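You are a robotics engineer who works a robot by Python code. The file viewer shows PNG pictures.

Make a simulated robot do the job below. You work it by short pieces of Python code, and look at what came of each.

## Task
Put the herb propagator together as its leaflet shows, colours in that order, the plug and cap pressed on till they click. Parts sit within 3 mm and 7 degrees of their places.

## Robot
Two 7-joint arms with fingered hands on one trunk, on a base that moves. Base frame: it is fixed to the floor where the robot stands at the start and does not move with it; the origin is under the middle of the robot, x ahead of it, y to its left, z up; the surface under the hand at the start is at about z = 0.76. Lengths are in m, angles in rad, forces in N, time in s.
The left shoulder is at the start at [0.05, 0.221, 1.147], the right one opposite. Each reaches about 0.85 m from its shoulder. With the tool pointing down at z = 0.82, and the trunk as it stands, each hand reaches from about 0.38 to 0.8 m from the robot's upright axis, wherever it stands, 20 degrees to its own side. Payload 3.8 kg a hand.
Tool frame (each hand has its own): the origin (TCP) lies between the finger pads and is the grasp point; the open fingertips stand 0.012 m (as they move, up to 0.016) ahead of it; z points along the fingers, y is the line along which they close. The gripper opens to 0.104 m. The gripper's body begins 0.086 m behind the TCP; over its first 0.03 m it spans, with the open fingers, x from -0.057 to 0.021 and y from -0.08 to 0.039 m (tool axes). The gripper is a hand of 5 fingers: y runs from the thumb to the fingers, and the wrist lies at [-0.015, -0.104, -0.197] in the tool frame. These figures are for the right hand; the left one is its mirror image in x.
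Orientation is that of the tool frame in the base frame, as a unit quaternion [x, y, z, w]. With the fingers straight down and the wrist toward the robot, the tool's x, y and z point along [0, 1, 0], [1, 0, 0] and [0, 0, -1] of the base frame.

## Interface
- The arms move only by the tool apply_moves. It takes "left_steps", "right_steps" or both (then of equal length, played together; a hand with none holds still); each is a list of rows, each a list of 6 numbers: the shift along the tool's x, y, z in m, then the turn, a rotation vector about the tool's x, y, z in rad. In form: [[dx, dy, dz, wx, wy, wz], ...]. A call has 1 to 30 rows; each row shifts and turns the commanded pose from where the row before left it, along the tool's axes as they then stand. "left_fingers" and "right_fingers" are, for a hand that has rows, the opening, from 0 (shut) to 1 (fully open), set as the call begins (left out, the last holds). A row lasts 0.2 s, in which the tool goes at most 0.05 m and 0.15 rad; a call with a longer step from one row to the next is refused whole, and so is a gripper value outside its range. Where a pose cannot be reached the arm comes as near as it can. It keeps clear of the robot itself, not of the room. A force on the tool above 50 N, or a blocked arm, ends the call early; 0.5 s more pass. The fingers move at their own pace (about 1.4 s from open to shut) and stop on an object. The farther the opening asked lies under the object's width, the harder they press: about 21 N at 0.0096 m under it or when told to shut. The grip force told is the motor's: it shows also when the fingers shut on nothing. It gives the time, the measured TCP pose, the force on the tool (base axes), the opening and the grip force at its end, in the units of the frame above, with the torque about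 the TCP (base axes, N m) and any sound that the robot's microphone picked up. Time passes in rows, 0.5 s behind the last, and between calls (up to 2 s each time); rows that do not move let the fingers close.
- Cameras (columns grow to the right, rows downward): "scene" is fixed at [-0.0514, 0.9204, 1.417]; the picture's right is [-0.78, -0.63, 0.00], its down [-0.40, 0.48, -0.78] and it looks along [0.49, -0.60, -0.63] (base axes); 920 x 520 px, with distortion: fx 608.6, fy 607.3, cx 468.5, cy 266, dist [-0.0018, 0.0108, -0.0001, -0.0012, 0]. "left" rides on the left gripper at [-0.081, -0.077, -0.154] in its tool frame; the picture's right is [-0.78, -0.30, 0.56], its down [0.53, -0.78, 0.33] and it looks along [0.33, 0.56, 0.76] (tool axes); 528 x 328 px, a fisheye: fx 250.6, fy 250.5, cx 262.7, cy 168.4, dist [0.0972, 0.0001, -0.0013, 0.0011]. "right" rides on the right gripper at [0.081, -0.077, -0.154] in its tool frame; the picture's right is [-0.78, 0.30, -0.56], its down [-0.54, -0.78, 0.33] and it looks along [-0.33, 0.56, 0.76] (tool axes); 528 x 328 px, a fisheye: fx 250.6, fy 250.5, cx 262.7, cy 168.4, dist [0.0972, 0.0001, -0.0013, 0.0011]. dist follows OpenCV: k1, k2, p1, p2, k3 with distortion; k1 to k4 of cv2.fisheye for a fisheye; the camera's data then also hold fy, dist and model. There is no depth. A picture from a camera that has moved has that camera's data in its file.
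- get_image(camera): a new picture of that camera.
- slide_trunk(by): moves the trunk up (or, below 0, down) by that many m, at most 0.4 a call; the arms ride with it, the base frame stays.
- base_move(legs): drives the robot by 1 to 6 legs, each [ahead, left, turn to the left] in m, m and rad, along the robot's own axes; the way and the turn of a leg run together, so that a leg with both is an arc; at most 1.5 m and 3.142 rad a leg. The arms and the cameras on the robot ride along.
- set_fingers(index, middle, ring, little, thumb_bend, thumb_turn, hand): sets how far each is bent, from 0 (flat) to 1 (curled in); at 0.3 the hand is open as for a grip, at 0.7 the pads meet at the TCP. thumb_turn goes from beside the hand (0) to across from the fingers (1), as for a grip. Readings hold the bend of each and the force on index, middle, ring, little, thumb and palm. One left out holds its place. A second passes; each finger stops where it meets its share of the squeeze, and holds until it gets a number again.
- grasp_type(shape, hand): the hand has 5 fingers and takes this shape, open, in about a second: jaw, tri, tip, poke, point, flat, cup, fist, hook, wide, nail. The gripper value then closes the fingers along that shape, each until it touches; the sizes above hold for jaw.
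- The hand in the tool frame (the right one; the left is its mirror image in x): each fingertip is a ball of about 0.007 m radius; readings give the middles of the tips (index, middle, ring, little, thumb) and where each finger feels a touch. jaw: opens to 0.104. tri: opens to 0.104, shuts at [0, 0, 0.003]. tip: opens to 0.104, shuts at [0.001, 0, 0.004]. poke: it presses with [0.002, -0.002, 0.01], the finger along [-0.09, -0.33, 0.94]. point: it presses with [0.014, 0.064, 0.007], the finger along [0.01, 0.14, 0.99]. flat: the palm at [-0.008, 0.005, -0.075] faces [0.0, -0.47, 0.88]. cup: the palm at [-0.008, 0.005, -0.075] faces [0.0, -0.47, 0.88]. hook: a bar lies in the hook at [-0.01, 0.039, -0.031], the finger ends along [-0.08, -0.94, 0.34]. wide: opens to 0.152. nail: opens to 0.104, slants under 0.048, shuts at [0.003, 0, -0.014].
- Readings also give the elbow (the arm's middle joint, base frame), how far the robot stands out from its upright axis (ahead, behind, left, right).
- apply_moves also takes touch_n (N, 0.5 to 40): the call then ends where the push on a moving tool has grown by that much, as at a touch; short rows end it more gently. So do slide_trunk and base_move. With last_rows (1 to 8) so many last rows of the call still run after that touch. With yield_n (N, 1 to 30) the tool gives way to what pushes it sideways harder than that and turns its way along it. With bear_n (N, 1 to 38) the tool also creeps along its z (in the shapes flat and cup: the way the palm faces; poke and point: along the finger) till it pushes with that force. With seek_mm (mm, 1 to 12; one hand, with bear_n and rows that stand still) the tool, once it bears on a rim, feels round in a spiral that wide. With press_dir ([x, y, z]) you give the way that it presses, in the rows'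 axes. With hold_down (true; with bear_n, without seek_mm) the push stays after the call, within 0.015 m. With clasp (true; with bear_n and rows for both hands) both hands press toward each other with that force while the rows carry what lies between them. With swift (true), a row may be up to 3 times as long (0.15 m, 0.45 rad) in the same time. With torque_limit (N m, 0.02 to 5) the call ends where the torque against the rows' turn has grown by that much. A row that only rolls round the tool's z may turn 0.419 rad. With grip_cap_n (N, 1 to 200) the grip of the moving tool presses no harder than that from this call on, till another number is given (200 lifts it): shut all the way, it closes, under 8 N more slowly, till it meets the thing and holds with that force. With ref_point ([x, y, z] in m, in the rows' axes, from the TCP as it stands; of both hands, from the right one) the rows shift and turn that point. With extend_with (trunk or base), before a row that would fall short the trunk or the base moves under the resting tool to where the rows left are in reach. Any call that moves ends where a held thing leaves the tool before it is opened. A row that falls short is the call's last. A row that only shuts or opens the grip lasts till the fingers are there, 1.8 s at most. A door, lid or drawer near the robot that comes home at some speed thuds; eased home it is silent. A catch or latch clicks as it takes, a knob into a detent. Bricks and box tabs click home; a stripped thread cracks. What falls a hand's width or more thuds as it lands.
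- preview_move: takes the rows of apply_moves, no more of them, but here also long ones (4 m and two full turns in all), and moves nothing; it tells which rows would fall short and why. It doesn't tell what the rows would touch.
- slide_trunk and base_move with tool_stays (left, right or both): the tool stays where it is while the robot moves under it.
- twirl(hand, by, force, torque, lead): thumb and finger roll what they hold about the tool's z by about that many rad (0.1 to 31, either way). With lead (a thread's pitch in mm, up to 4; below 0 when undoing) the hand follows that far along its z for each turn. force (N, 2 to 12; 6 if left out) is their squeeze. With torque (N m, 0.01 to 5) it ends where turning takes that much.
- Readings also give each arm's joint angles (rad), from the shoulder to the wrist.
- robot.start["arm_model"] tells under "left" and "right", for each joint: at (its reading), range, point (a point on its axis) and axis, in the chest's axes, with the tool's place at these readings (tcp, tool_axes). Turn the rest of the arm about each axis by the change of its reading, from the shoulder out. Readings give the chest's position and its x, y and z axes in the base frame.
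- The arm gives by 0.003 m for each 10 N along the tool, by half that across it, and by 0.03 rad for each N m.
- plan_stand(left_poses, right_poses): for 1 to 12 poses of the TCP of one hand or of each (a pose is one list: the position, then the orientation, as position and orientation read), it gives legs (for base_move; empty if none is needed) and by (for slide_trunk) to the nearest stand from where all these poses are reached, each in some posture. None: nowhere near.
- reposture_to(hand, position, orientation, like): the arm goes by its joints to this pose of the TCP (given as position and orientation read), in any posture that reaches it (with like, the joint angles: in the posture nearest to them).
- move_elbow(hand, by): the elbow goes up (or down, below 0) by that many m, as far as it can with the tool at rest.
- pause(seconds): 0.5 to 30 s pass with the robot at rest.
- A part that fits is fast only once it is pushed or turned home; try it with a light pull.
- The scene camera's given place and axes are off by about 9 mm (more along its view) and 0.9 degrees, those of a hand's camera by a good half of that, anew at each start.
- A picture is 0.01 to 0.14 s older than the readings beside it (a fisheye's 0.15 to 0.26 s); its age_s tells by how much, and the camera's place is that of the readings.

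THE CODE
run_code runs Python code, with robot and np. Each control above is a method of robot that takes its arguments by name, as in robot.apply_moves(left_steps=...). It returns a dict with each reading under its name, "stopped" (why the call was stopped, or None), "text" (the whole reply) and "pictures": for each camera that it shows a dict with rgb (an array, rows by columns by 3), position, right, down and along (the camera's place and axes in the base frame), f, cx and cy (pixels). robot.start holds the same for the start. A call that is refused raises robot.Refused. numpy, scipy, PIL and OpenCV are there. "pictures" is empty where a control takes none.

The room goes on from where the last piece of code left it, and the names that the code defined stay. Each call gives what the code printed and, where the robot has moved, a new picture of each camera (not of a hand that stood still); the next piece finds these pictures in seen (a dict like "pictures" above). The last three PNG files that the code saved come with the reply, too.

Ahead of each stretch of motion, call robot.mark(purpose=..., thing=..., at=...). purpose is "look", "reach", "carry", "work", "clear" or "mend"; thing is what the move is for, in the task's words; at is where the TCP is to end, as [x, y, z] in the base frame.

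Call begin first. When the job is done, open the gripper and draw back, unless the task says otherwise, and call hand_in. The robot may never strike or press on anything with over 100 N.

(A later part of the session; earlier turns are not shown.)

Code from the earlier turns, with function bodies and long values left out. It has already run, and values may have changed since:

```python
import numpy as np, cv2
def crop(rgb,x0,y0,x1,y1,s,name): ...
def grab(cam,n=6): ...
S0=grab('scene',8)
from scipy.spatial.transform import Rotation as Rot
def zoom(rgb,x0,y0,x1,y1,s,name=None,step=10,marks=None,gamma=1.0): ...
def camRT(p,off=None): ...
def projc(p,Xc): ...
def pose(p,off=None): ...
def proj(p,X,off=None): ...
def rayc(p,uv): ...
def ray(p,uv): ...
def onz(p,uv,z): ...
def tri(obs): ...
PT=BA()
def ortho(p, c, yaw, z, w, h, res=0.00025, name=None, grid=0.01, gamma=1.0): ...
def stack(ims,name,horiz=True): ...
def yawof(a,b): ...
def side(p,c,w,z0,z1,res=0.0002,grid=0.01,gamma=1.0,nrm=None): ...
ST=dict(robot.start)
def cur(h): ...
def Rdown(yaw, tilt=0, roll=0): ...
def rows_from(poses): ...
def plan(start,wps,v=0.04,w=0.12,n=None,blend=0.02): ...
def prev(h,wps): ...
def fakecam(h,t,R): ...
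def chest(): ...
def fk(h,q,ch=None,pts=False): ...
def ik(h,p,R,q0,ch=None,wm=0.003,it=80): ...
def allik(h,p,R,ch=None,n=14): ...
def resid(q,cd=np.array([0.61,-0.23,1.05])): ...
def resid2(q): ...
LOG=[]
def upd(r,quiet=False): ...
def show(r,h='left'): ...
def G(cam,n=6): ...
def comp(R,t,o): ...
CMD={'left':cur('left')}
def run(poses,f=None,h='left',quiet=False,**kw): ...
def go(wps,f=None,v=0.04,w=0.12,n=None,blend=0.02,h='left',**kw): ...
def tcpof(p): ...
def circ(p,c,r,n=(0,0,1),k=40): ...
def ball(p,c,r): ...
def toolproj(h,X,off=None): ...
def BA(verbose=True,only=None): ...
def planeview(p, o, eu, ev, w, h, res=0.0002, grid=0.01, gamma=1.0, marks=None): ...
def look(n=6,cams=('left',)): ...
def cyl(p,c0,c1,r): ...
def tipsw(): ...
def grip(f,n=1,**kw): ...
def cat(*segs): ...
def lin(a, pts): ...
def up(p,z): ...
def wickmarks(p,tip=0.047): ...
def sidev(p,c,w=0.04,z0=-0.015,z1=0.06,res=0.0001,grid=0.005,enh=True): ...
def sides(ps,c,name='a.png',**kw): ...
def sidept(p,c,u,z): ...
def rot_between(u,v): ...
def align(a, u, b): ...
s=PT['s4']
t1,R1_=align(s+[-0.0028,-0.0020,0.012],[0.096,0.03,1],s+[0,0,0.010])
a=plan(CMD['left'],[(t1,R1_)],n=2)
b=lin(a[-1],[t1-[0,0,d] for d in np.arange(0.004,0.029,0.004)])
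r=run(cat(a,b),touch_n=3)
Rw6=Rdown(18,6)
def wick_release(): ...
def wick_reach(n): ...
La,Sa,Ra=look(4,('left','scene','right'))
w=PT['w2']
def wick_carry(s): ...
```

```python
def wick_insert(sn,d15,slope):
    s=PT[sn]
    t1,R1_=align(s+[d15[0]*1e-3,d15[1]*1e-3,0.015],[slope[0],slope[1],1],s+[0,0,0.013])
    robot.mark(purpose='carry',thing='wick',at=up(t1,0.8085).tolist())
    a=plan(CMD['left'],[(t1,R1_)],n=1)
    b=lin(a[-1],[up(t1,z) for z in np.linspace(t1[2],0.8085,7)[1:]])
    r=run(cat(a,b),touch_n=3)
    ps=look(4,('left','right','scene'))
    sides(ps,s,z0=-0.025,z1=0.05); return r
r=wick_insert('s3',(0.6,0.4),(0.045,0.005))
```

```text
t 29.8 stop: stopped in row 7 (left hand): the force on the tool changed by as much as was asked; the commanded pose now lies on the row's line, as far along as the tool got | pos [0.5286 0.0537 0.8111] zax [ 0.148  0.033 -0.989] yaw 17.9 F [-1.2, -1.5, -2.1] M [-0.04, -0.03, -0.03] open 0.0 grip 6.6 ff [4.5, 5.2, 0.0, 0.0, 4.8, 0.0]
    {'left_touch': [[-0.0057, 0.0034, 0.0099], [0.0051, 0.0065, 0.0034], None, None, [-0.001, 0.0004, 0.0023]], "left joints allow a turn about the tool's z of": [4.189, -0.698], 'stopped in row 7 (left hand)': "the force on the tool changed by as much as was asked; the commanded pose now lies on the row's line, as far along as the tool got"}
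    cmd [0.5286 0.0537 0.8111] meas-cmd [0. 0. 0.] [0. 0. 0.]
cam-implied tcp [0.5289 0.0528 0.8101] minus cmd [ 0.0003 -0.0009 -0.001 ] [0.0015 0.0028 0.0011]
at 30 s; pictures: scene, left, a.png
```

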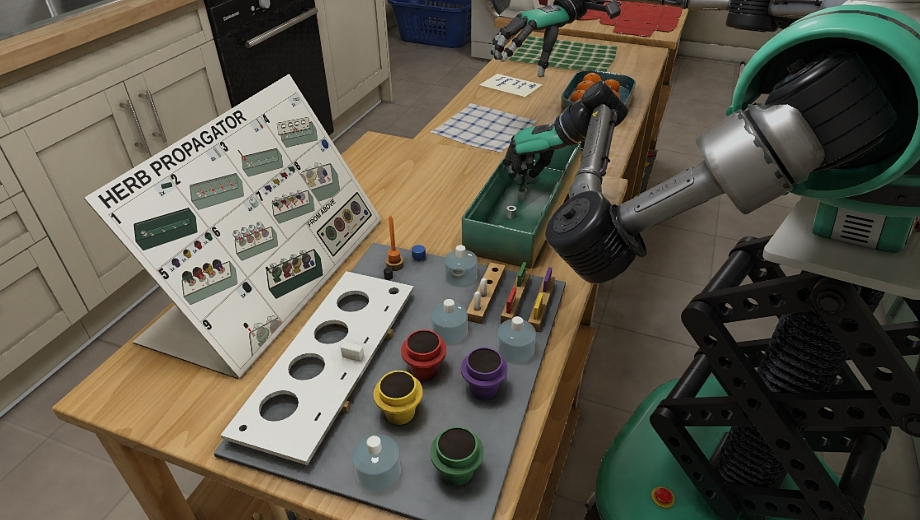

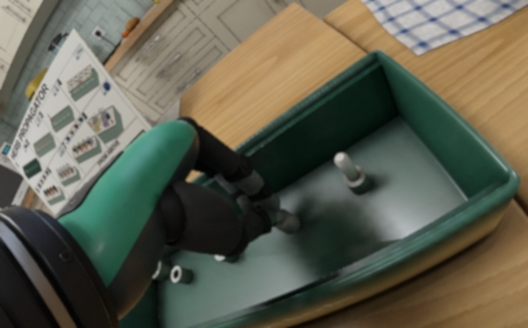

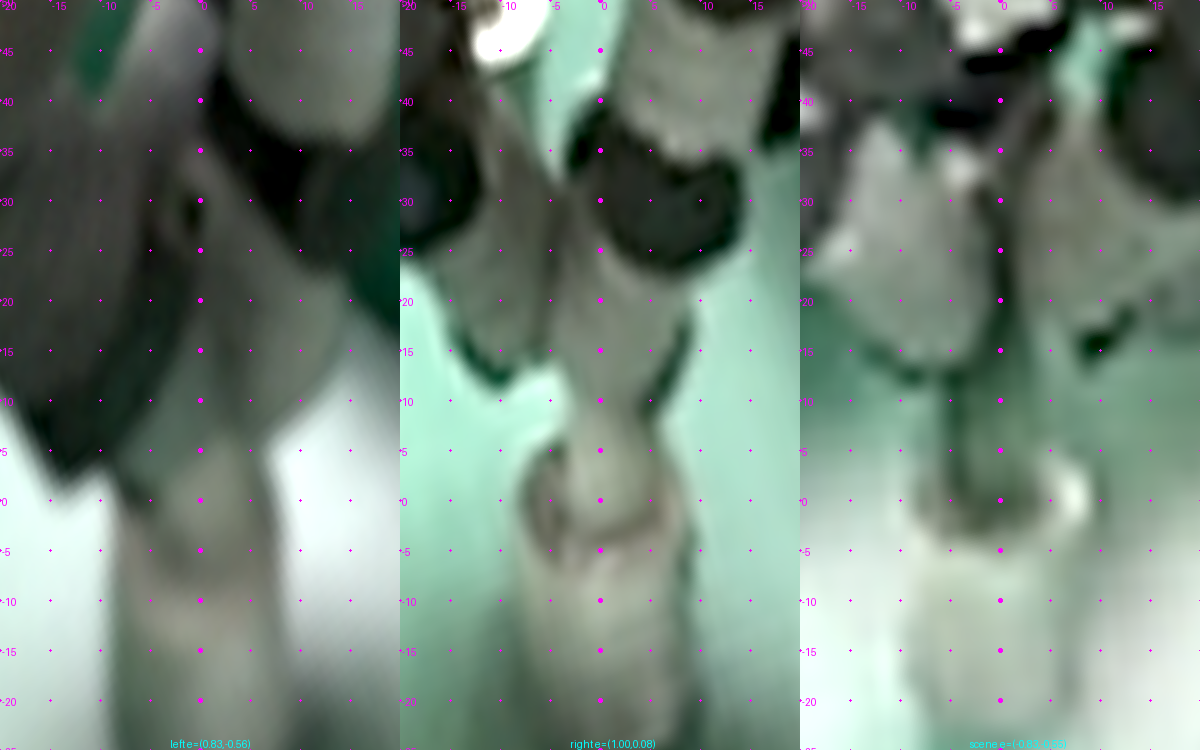

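```python
def sync(p=None,wc=0.0):
    p=G('left',1) if p is None else p
    t,R=tcpof(p); t2,R2=cur('left'); t0,R0_=CMD['left']
    tm=(1-wc)*(t+t2)/2+wc*t0
    Rm=Rot.from_matrix([R,R2,R0_]).mean(weights=[(1-wc)/2,(1-wc)/2,wc+1e-9]).as_matrix()
    CMD['left']=(tm,Rm)
print(ST['left_fingertips'])
wick_release(); sync()
wick_reach('w3')
La,Sa,Ra=look(4,('left','scene','right'))
w=PT['w3']
zoom(La['rgb'],230,160,330,260,8,'a.png',marks=[ball(La,x,0.007) for x in tipsw()[[0,1,4]]]+cyl(La,np.r_[w[:2],0.785],np.r_[w[:2],0.813],0.0045),gamma=0.6)
stack([sidev(p,PT[s],z0=-0.025,z1=0.05,w=0.03) for s in('s3','s4') for p in (Ra,Sa)],'b.png')
```

```text
[[-0.0075, 0.0016, 0.0026], [0.0098, 0.0081, 0.0018], [0.0246, -0.0053, -0.0657], [0.0361, -0.0054, -0.0703], [-0.0021, -0.0045, 0.0019]]
t 31.5 stop: None | pos [0.5296 0.0537 0.8467] zax [ 0.148  0.038 -0.988] yaw 18.2 F [-0.3, -0.2, 0.4] M [0.03, 0.01, 0.0] open 0.0112 grip 0.1 ff [0.0, 0.0, 0.1, 0.0, 0.0, 0.0]
    {"left joints allow a turn about the tool's z of": [4.189, -0.524]}
    cmd [0.5286 0.0537 0.8451] meas-cmd [0.001  0.     0.0016] [ 0.0041 -0.0009  0.0047]
t 34.9 stop: None | pos [0.3932 0.3506 0.8097] zax [ 0.099  0.031 -0.995] yaw 17.8 F [-0.4, -0.6, 0.1] M [0.0, -0.02, -0.02] open 0.0144 grip 0.0 ff [0.1, 0.1, 0.0, 0.1, 0.1, 0.0]
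    {"left joints allow a turn about the tool's z of": [6.109, -1.745]}
    cmd [0.3949 0.3504 0.8128] meas-cmd [-0.0017  0.0002 -0.0031] [-0.0007  0.     -0.0028]
cam-implied tcp [0.3931 0.3502 0.811 ] minus cmd [-0.0017 -0.0001 -0.0018] [-0.0004 -0.0002  0.0019]
at 35 s; pictures: scene, left, a.png, b.png
```

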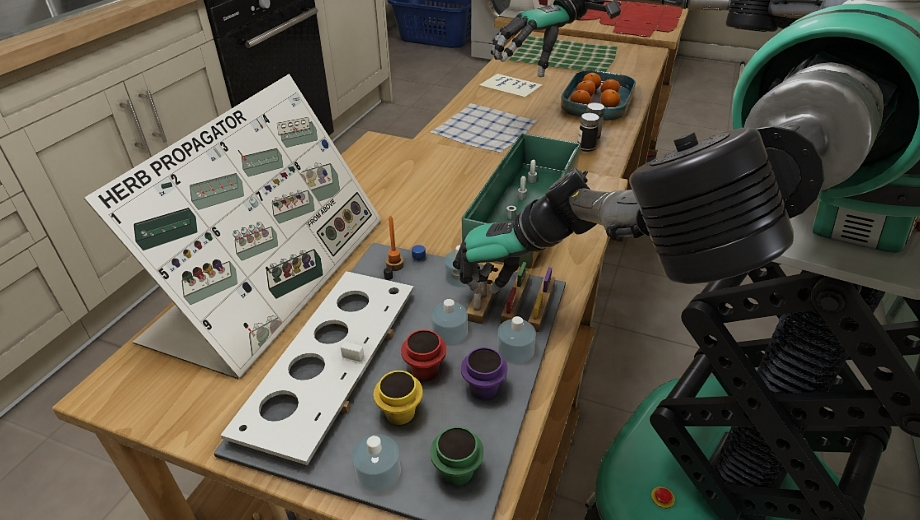

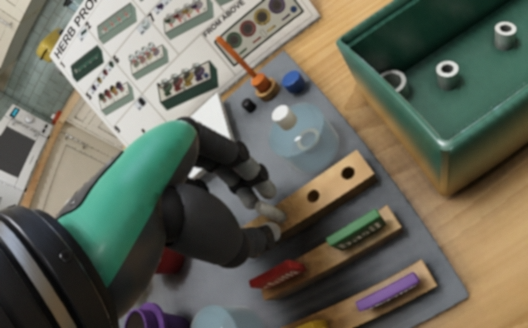

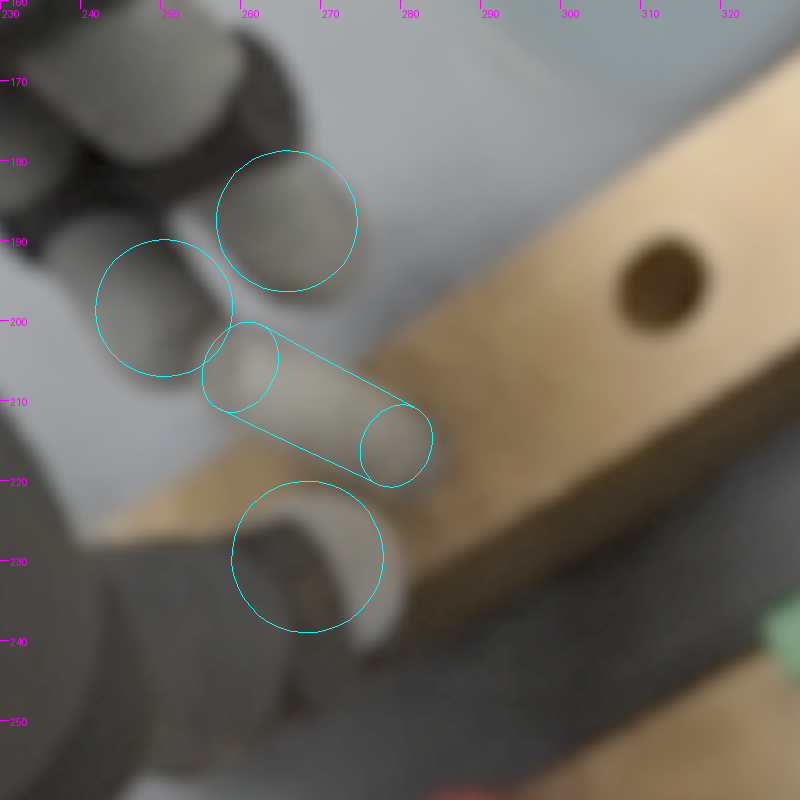

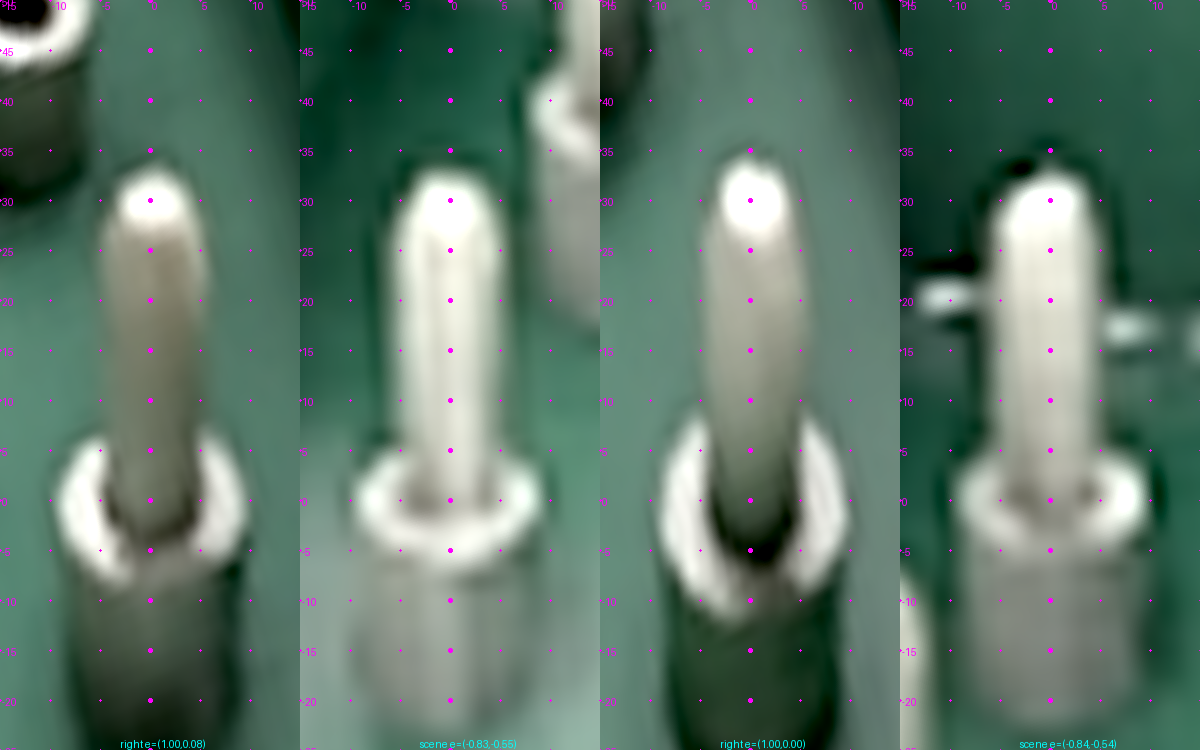

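```python
sync(La)
def wick_carry(s,wn):
    r=grip(0.0,grip_cap_n=6)
    tc=np.array([x for x in ST['left_touch'] if x is not None]); print('touch',tc)
    p0=CMD['left'][0].copy(); d=(PT[wn]-p0)*[1,1,0]; print('offset',d)
    h=np.r_[PT[s][:2],p0[2]+0.0237]-d
    robot.mark(purpose='carry',thing='wick',at=[float(h[0]),float(h[1]),0.809])
    a=lin(CMD['left'],[p0+[0,0,0.005],p0+[0,0,0.014],p0+[0,0,0.028]])
    b=plan(a[-1],[(up(p0,0.905),Rw6),(up(h,0.905),Rw6),(h,Rw6)],v=0.035,blend=0.025)
    run(cat(a,b)); print(ST['left_fingertips'])
    ps=look(5,('left','right','scene'))
    sides(ps,PT[s],z1=0.065); return ps
ps=wick_carry('s2','w3')
```

```text
t 36.2 stop: None | pos [0.3933 0.3508 0.81  ] zax [ 0.101  0.033 -0.994] yaw 17.8 F [-0.1, -1.2, 0.3] M [0.0, 0.03, 0.0] open 0.0 grip 4.6 ff [3.7, 3.4, 0.1, 0.1, 5.1, 0.1]
    {'left_mean force': [0.17, 0.01, 0.02], 'left_touch': [[-0.0044, 0.0042, 0.0033], [0.0038, 0.004, 0.0038], None, None, [-0.0008, -0.0031, 0.0043]], "left joints allow a turn about the tool's z of": [6.109, -1.745]}
    cmd [0.3932 0.3504 0.8103] meas-cmd [ 0.0001  0.0004 -0.0003] [ 0.0014 -0.0011 -0.0023]
touch [[-0.0044  0.0042  0.0033]
 [ 0.0038  0.004   0.0038]
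 [-0.0008 -0.0031  0.0043]]
offset [ 0.0034 -0.0002  0.    ]
t 39.9 stop: None | pos [0.5066 0.1201 0.8363] zax [ 0.101  0.033 -0.994] yaw 17.8 F [0.4, -0.4, 0.5] M [-0.02, 0.03, 0.01] open 0.0 grip 4.2 ff [4.9, 5.1, 0.0, 0.1, 4.6, 0.0]
    {'left_touch': [[-0.0046, 0.006, 0.004], [0.0052, 0.004, 0.0039], None, None, [0.0, -0.0016, 0.0036]], "left joints allow a turn about the tool's z of": [4.189, -0.524]}
    cmd [0.507  0.1205 0.834 ] meas-cmd [-0.0004 -0.0004  0.0023] [ 0.0009 -0.0011 -0.0027]
[[-0.0087, 0.0082, 0.0043], [0.0091, 0.0059, 0.0041], [0.0243, -0.0054, -0.0633], [0.0372, -0.0053, -0.0692], [0.0002, -0.0066, 0.0032]]
cam-implied tcp [0.5076 0.1198 0.8344] minus cmd [ 0.0006 -0.0007  0.0004] [0.0005 0.0005 0.0014]
at 40 s; pictures: scene, left, a.png
```

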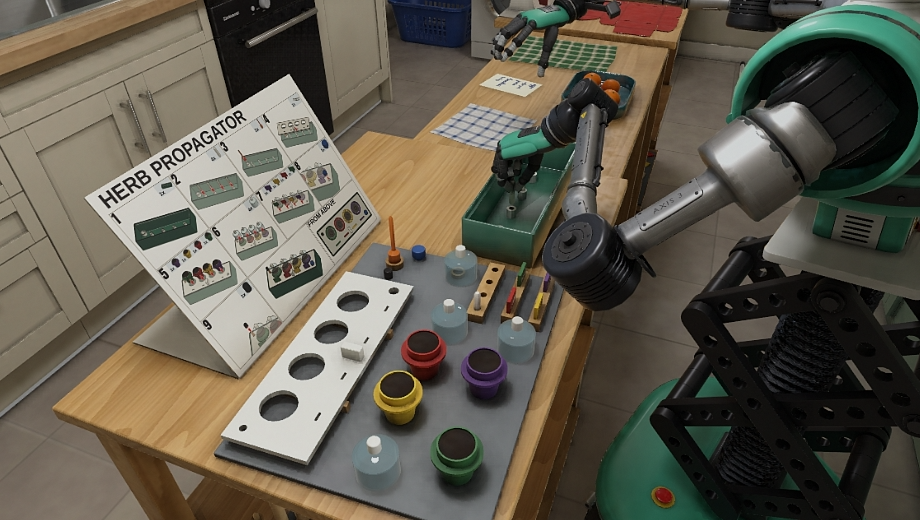

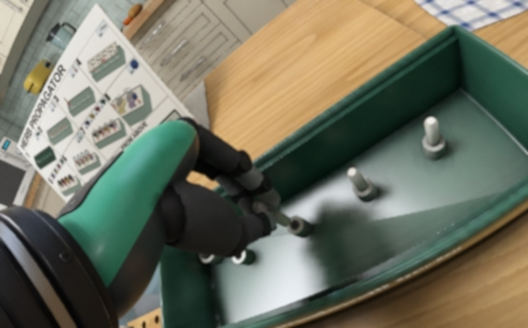

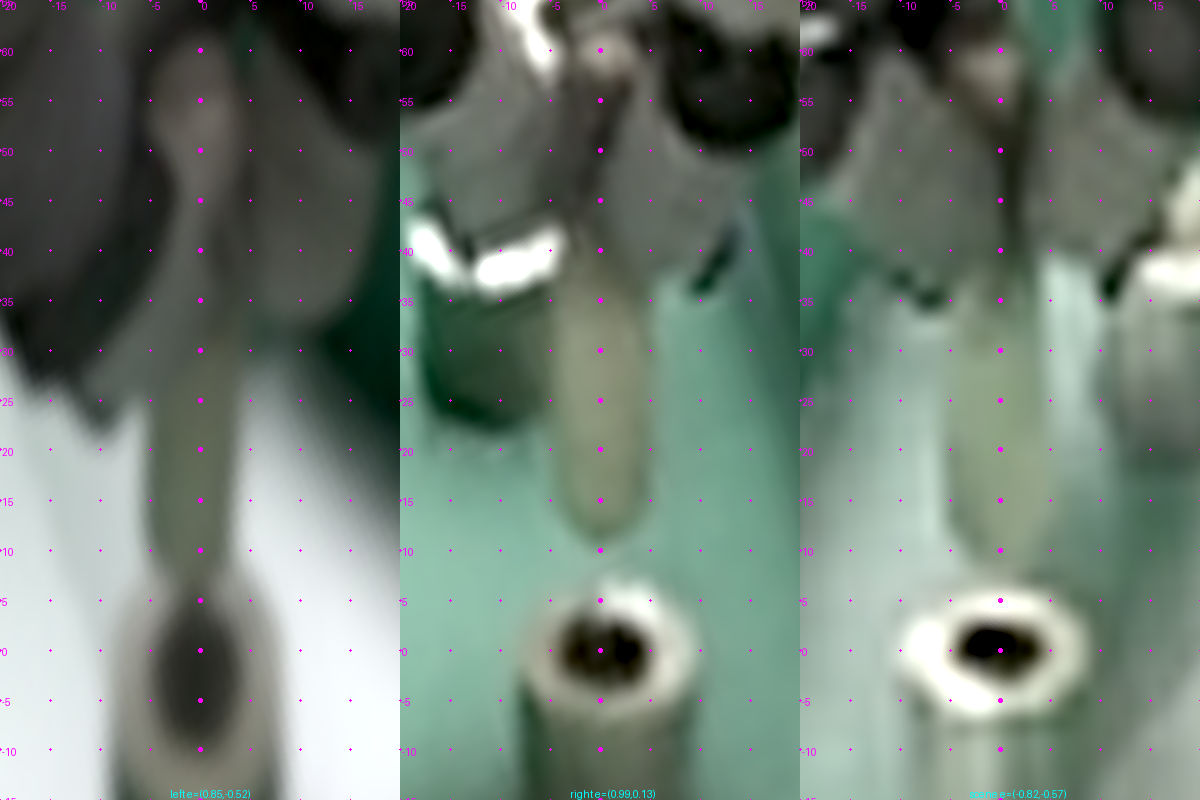

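```python
r=wick_insert('s2',(-0.6,0.6),(0.012,0.0))
```

```text
t 41.7 stop: None | pos [0.5081 0.1196 0.8092] zax [ 0.111  0.03  -0.993] yaw 18.0 F [-0.3, 0.3, -0.4] M [0.02, -0.02, 0.03] open 0.0 grip 4.0 ff [4.6, 5.0, 0.0, 0.0, 4.7, 0.1]
    {'left_touch': [[-0.005, 0.0062, 0.0034], [0.0052, 0.0042, 0.0042], None, None, [-0.0007, -0.0018, 0.0045]], "left joints allow a turn about the tool's z of": [4.189, -0.698]}
    cmd [0.5071 0.1199 0.8085] meas-cmd [ 0.001  -0.0003  0.0007] [-0.0018  0.0004 -0.0014]
cam-implied tcp [0.5077 0.1206 0.8094] minus cmd [0.0006 0.0007 0.0009] [-0.0017  0.0008 -0.0007]
at 42 s; pictures: scene, left, a.png
```

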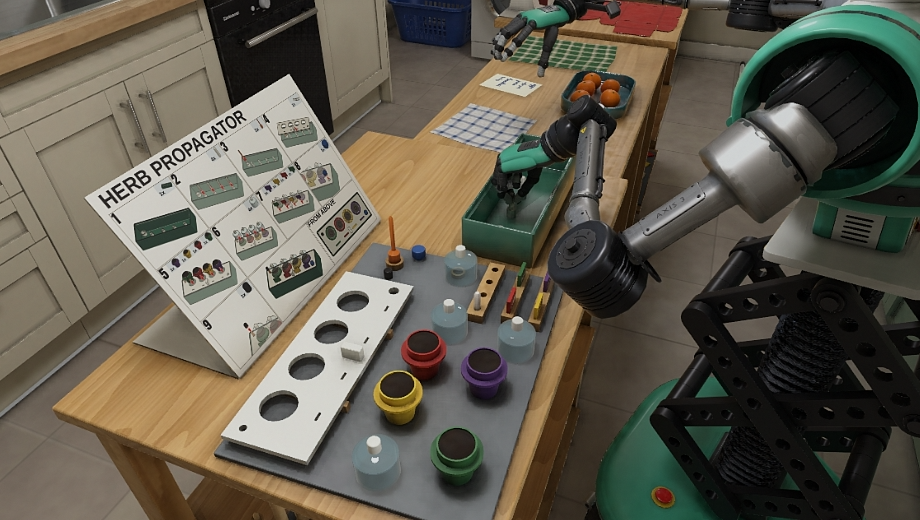

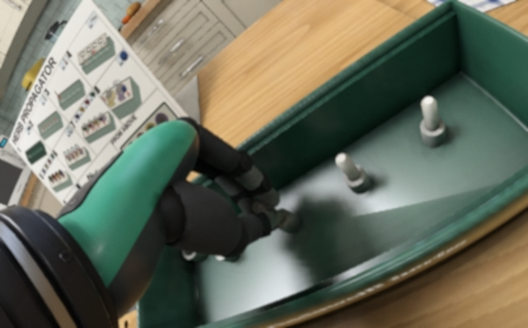

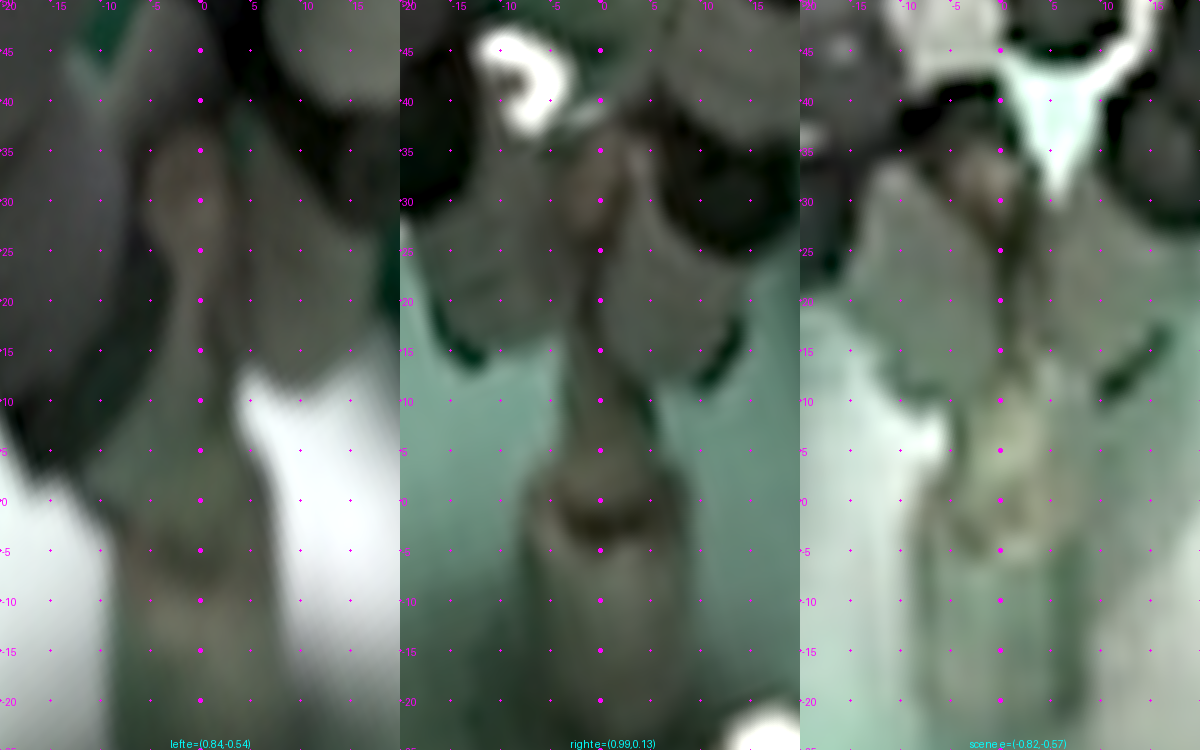

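```python
wick_release(); sync()
Rw6=Rdown(5,6)
wick_reach('w4')
La,Sa,Ra=look(4,('left','scene','right'))
sync(La)
w=PT['w4']
zoom(La['rgb'],230,160,330,260,8,'a.png',marks=[ball(La,x,0.007) for x in tipsw()[[0,1,4]]]+cyl(La,np.r_[w[:2],0.785],np.r_[w[:2],0.813],0.0045),gamma=0.6)
stack([sidev(p,PT[s],z0=-0.025,z1=0.05,w=0.03) for s in('s2','s3') for p in (Ra,Sa)],'b.png')
zoom(Sa['rgb'],410,240,520,350,8,'c.png',gamma=0.7)
```

```text
t 43.6 stop: None | pos [0.507  0.1198 0.8447] zax [ 0.111  0.03  -0.993] yaw 18.0 F [-0.3, -0.6, 0.3] M [-0.02, 0.01, 0.0] open 0.0134 grip 0.1 ff [0.0, 0.0, 0.1, 0.1, 0.0, 0.1]
    {"left joints allow a turn about the tool's z of": [4.189, -0.524]}
    cmd [0.5071 0.1199 0.8425] meas-cmd [-0.0001 -0.0001  0.0022] [-0.0018  0.0004 -0.0014]
t 46.9 stop: None | pos [0.3847 0.3823 0.8114] zax [ 0.104  0.01  -0.995] yaw 5.3 F [0.4, 0.1, 0.6] M [0.03, -0.01, 0.01] open 0.0171 grip 0.0 ff [0.1, 0.1, 0.1, 0.1, 0.1, 0.1]
    {"left joints allow a turn about the tool's z of": [5.76, -2.094]}
    cmd [0.3831 0.3818 0.8128] meas-cmd [ 0.0016  0.0005 -0.0014] [ 0.0008 -0.      0.0048]
cam-implied tcp [0.3842 0.3812 0.8114] minus cmd [ 0.0011 -0.0007 -0.0014] [0.0001 0.0015 0.0044]
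at 47 s; pictures: scene, left, a.png, b.png, c.png
```

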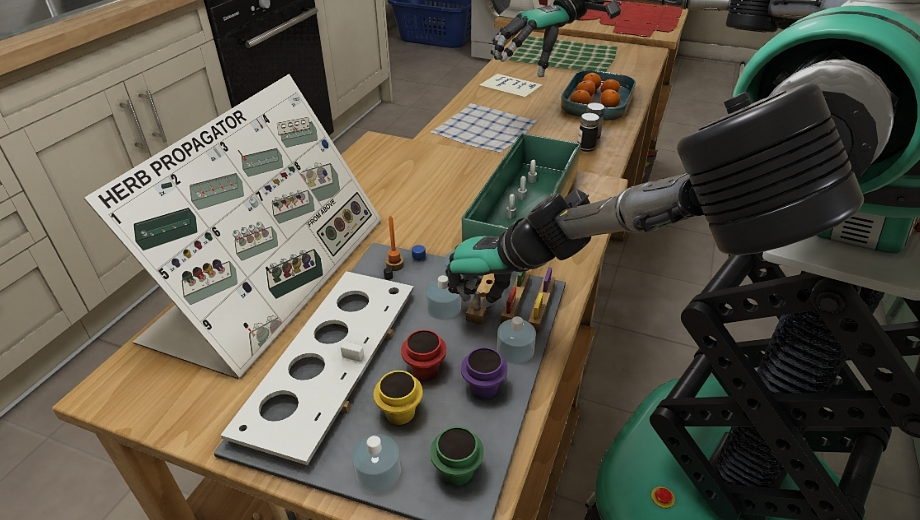

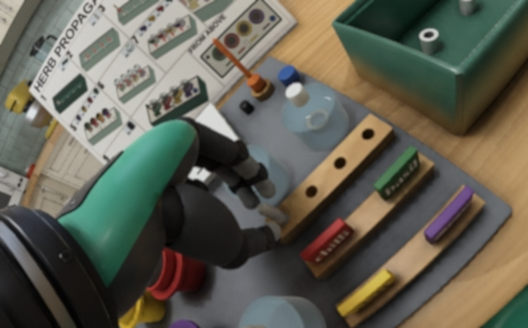

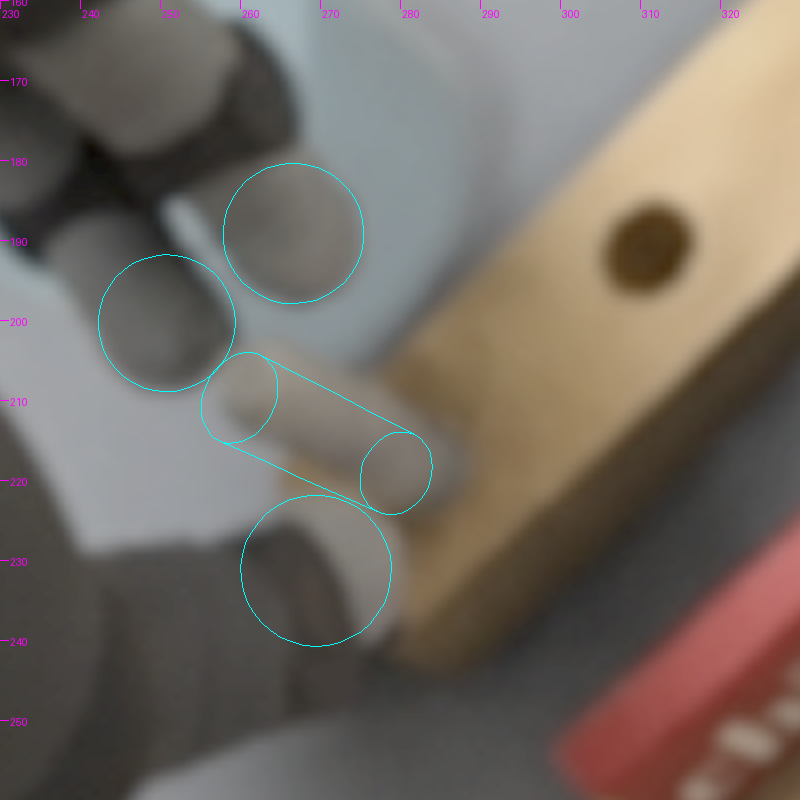

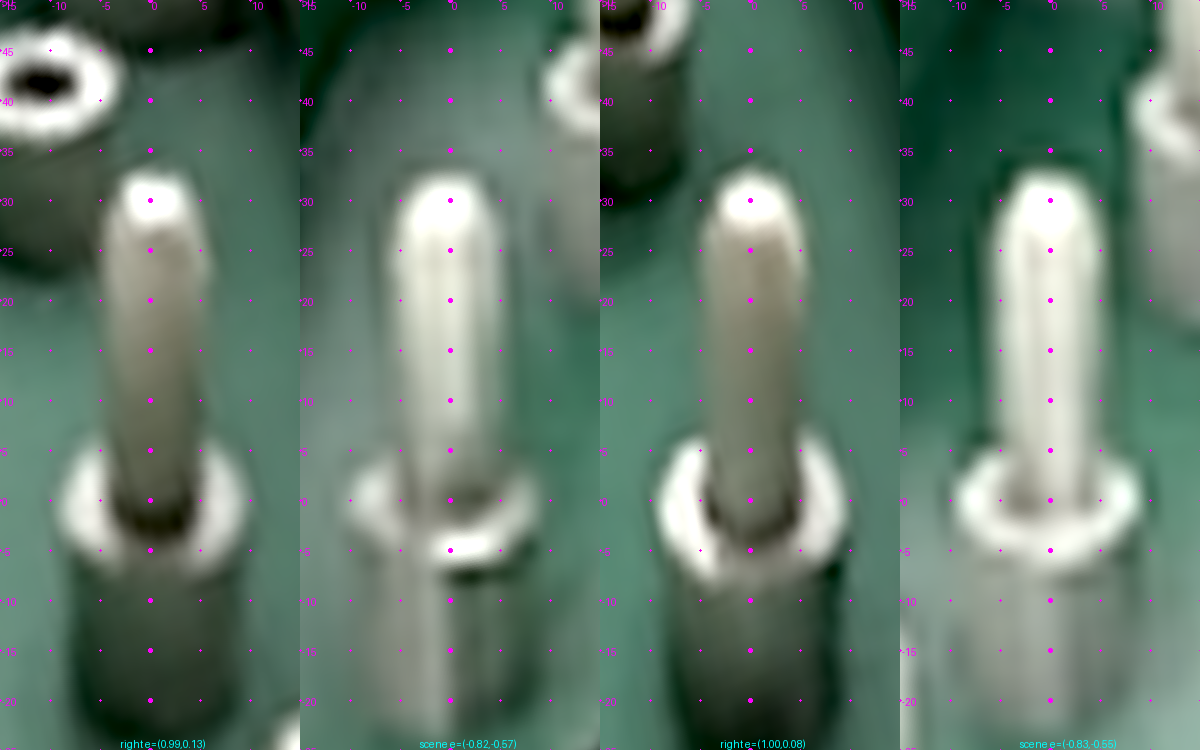

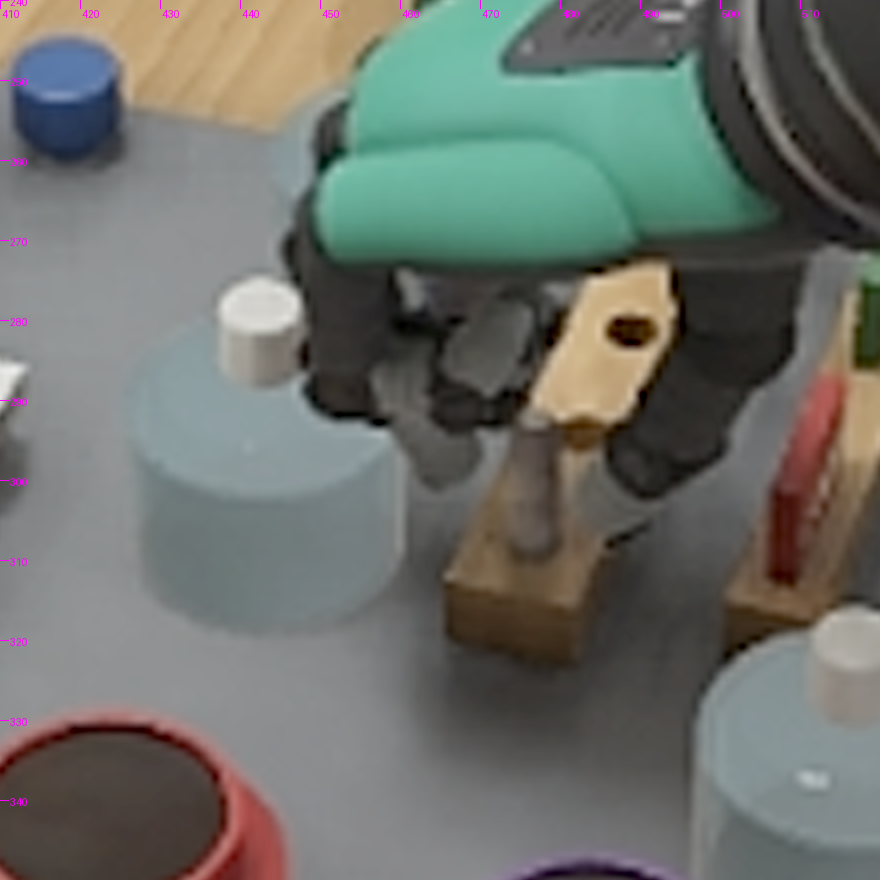

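```python
d2n=onz(S0,(442.5,278.5),PT['d2'][2]); print(PT['d2'],d2n,d2n-PT['d2'],'rel tool',CMD['left'][1].T@(d2n-CMD['left'][0]))
print(LOG[-1]['text']); print(LOG[-2]['left_joint angles'])
zoom(La['rgb'],200,30,528,328,4,'a.png',marks=[proj(La,PT[n]) for n in ('d1','d2','d3','plug','cap','ftop','s1','red')]+[circ(La,up(d2n,0.8135),0.027),circ(La,up(d2n,0.7677),0.027)],gamma=0.7)
d=np.abs(Sa['rgb'].astype(int)-S0['rgb'].astype(int)).max(2); zoom(np.dstack([np.clip(d*3,0,255)]*3).astype(np.uint8),200,120,620,520,2.5,'b.png',step=50)
```

```text
[0.3946 0.4337 0.8286] [0.4362 0.3997 0.8286] [ 0.0416 -0.0339  0.    ] rel tool [ 0.0132  0.0547 -0.0116]
t: 46.9
left_position: [0.3847, 0.3823, 0.8114]
left_orientation: [0.673, 0.738, 0.039, 0.035]
left_contact_force: [0.4, 0.1, 0.6]
left_moment: [0.03, -0.01, 0.01]
left_opening: 0.0171
left_grip_force: 0.0
left_shape: tri
left_bend: [0.63, 0.64, 0.95, 0.96, 0.64, 1.0]
left_finger forces: [0.1, 0.1, 0.1, 0.1, 0.1, 0.1]
left_fingertips: [[-0.009, 0.0159, 0.0041], [0.0079, 0.0149, 0.0042], [0.0247, -0.0071, -0.0562], [0.0355, -0.0085, -0.0616], [-0.0001, -0.017, 0.0029]]
left_joint angles: [0.569, 1.88, -1.115, 2.321, 0.243, -0.531, 1.555]
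left_elbow: [0.0364, 0.5067, 1.2094]
right_position: [0.6812, -0.1355, 0.9452]
right_orientation: [0.168, 0.956, 0.237, 0.043]
right_contact_force: [0.3, -0.5, 0.4]
right_moment: [0.04, -0.01, 0.02]
right_opening: 0.1037
right_grip_force: 0.1
right_shape: jaw
right_bend: [0.3, 0.3, 0.3, 0.3, 0.3, 0.97]
right_finger forces: [0.0, 0.1, 0.0, 0.0, 0.1, 0.0]
right_fingertips: [[0.0062, 0.058, 0.0027], [-0.0109, 0.0597, 0.0036], [-0.0277, 0.059, 0.0004], [-0.0432, 0.0569, -0.0192], [-0.0006, -0.0589, 0.002]]
right_joint angles: [1.447, 0.576, -1.244, 0.826, -0.777, 1.051, 1.808]
right_elbow: [0.3032, -0.3569, 1.0851]
left joints allow a turn about the tool's z of: [5.76, -2.094]
trunk travel left (down, up): [-0.225, 0.232]
robot x, y, heading: [0.0016, 0.0033, -0.004]
stands out: [0.744, 0.338, 0.576, 0.423]
chest position: [0.0119, -0.0003, 1.1514]
chest axes: [[0.9898, 0.0, -0.1423], [0.0, 1.0, 0.0], [0.1423, 0.0, 0.9898]]
[0.796, 0.625, -0.965, 2.049, 0.162, -1.66, 1.279]
at 47 s; pictures: a.png, b.png
```

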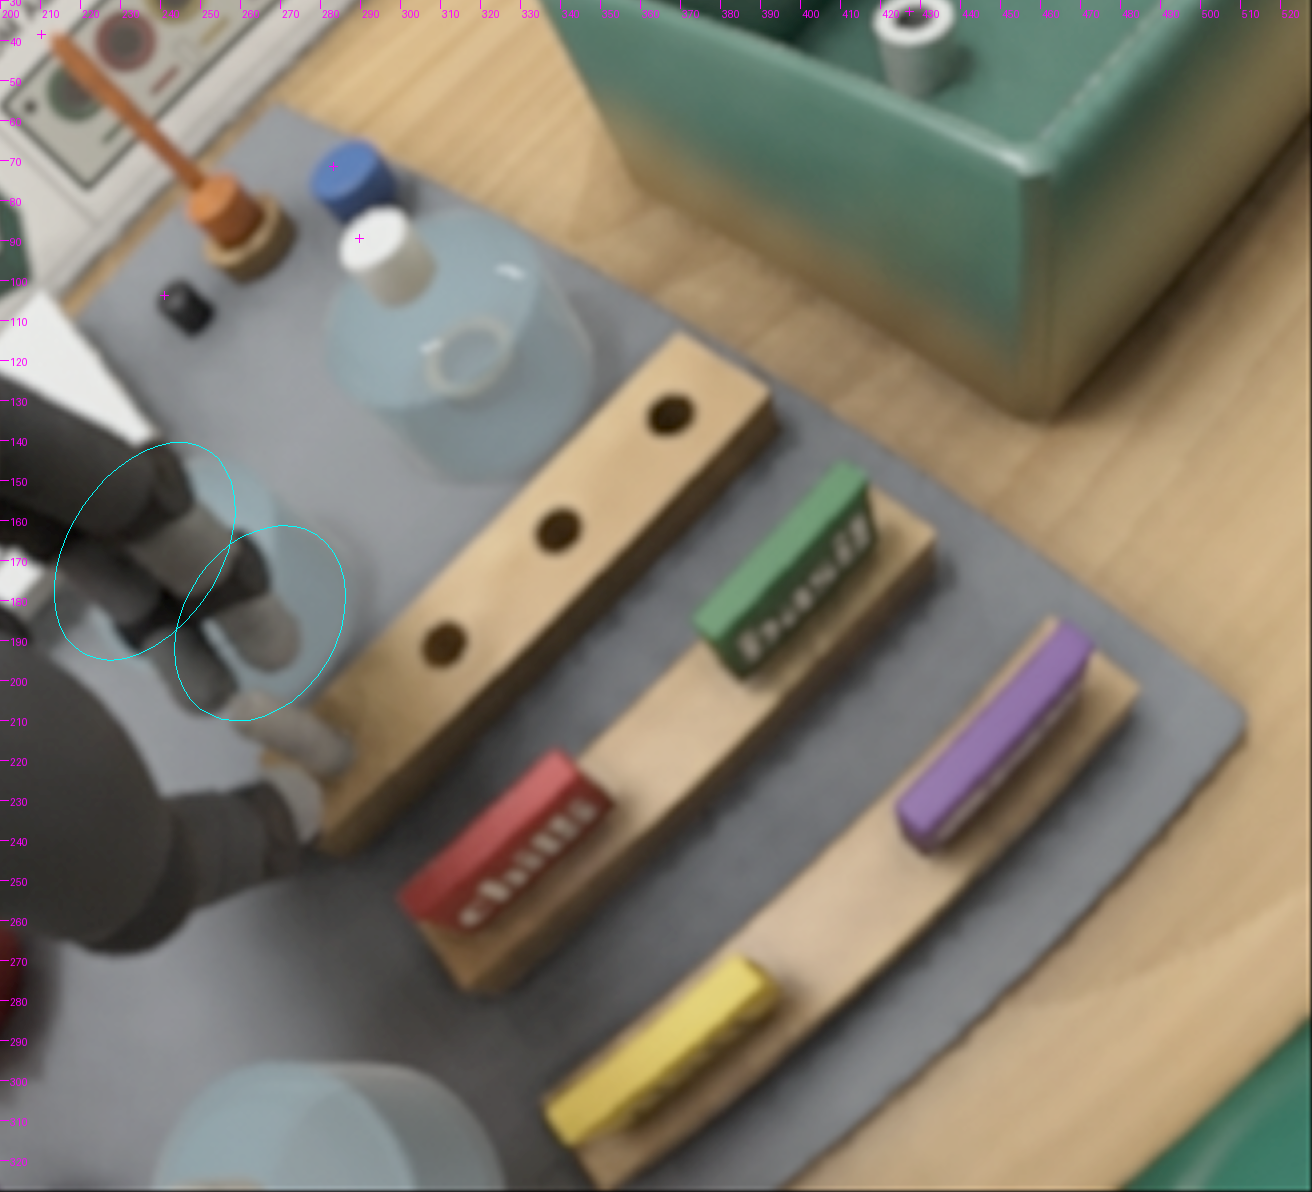

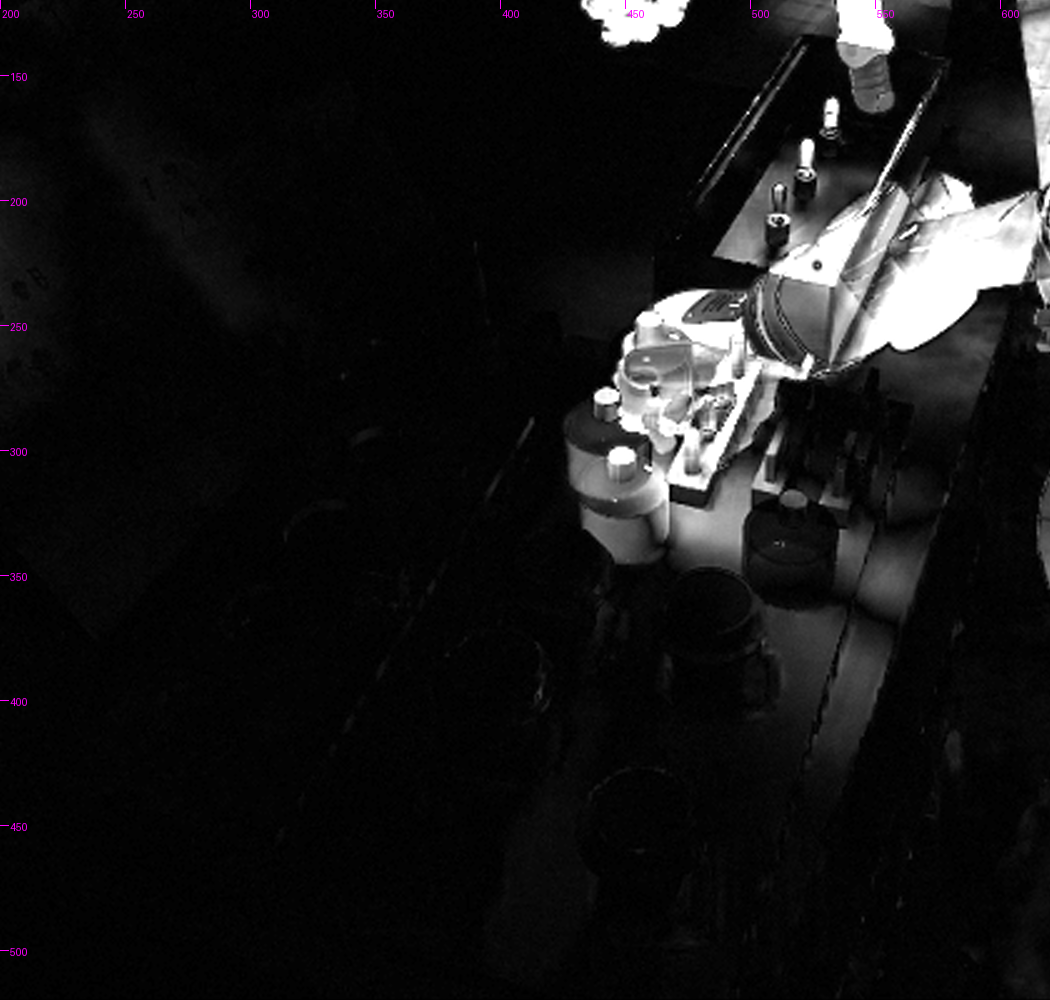

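```python
La,Sa=look(5,('left','scene'))
print(La['age_s'])
zoom(La['rgb'],200,30,528,328,4,'a.png',marks=[proj(La,PT[n]) for n in ('d1','d2','d3','plug','cap','ftop','s1','red')]+[circ(La,up(d2n,0.8135),0.027),circ(La,up(d2n,0.7677),0.027)]+cyl(La,np.r_[w[:2],0.785],np.r_[w[:2],0.813],0.0045),gamma=0.7)
zoom(Sa['rgb'],410,240,520,350,8,'c.png',gamma=0.7)
p0=CMD['left'][0].copy(); h=up(PT['s1'],0.836)
a=lin(CMD['left'],[p0+[0,0,0.005],p0+[0,0,0.014],p0+[0,0,0.028]])
b=plan(a[-1],[(up(p0,0.905),Rw6),(up(h,0.905),Rdown(18,6)),(h,Rdown(18,6))],v=0.035,blend=0.025)
print(robot.preview_move(left_steps=rows_from(cat(a,b)))['text'])
for l in LOG: print(l['t'],l['left_position'],l['left_joint angles'],l['left_elbow'])
```

```text
cam-implied tcp [0.3842 0.3812 0.8114] minus cmd [-0.0003 -0.0006 -0.    ] [-0.0004  0.0008 -0.0002]
0.236
every row is in reach
left fingertips at the last pose, as now bent (base frame): [[0.504, 0.183, 0.835], [0.498, 0.199, 0.835], [0.466, 0.206, 0.892], [0.46, 0.216, 0.898], [0.47, 0.182, 0.832]]
4.1 [0.3215, 0.4195, 1.104] [0.101, 1.028, 1.0, 2.292, 1.396, -2.011, 0.267] [0.0581, 0.4861, 1.0163]
5.0 [0.3214, 0.4194, 1.1041] [0.101, 1.028, 1.0, 2.292, 1.396, -2.011, 0.269] [0.0581, 0.4861, 1.0163]
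7.7 [0.4217, 0.2868, 0.861] [0.134, 1.253, -0.241, 2.393, 0.581, -1.382, 1.197] [0.077, 0.4977, 1.0482]
9.1 [0.4204, 0.2895, 0.814] [0.072, 1.201, -0.318, 2.325, 0.442, -1.29, 1.208] [0.0716, 0.4892, 1.0331]
10.6 [0.4203, 0.2893, 0.8126] [0.07, 1.199, -0.319, 2.325, 0.44, -1.292, 1.21] [0.0669, 0.4884, 1.0295]
14.8 [0.5528, -0.0121, 0.8376] [1.0, 0.171, -1.059, 1.555, 0.195, -1.684, 1.281] [0.2799, 0.2459, 0.9662]
17.1 [0.5522, -0.0121, 0.8073] [0.962, 0.199, -1.148, 1.566, 0.084, -1.614, 1.367] [0.274, 0.2526, 0.9567]
19.2 [0.5525, -0.0108, 0.8431] [0.995, 0.195, -1.108, 1.616, 0.108, -1.686, 1.326] [0.2801, 0.2506, 0.9644]
22.6 [0.4066, 0.3201, 0.8124] [0.358, 1.571, -0.78, 2.379, 0.323, -1.049, 1.581] [0.0741, 0.5101, 1.13]
23.7 [0.4065, 0.3201, 0.8125] [0.358, 1.573, -0.78, 2.379, 0.323, -1.049, 1.581] [0.0776, 0.5123, 1.1336]
27.7 [0.5302, 0.0545, 0.8371] [0.904, 0.412, -1.063, 1.845, 0.131, -1.684, 1.311] [0.2539, 0.314, 0.9571]
29.8 [0.5286, 0.0537, 0.8111] [0.874, 0.428, -1.122, 1.831, 0.054, -1.62, 1.375] [0.2464, 0.3177, 0.9502]
31.5 [0.5296, 0.0537, 0.8467] [0.909, 0.422, -1.079, 1.883, 0.091, -1.696, 1.332] [0.2517, 0.3175, 0.9568]
34.9 [0.3932, 0.3506, 0.8097] [0.37, 1.719, -0.86, 2.381, 0.284, -0.913, 1.679] [0.0631, 0.5103, 1.1738]
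36.2 [0.3933, 0.3508, 0.81] [0.37, 1.719, -0.86, 2.381, 0.284, -0.913, 1.679] [0.0631, 0.5103, 1.1738]
39.9 [0.5066, 0.1201, 0.8363] [0.785, 0.62, -0.963, 2.033, 0.161, -1.649, 1.274] [0.2128, 0.3709, 0.9565]
41.7 [0.5081, 0.1196, 0.8092] [0.744, 0.621, -0.99, 2.0, 0.106, -1.585, 1.302] [0.2081, 0.3749, 0.9465]
43.6 [0.507, 0.1198, 0.8447] [0.796, 0.625, -0.965, 2.049, 0.162, -1.66, 1.279] [0.2161, 0.3725, 0.9547]
46.9 [0.3847, 0.3823, 0.8114] [0.569, 1.88, -1.115, 2.321, 0.243, -0.531, 1.555] [0.0364, 0.5067, 1.2094]
at 47 s; pictures: scene, a.png, c.png
```

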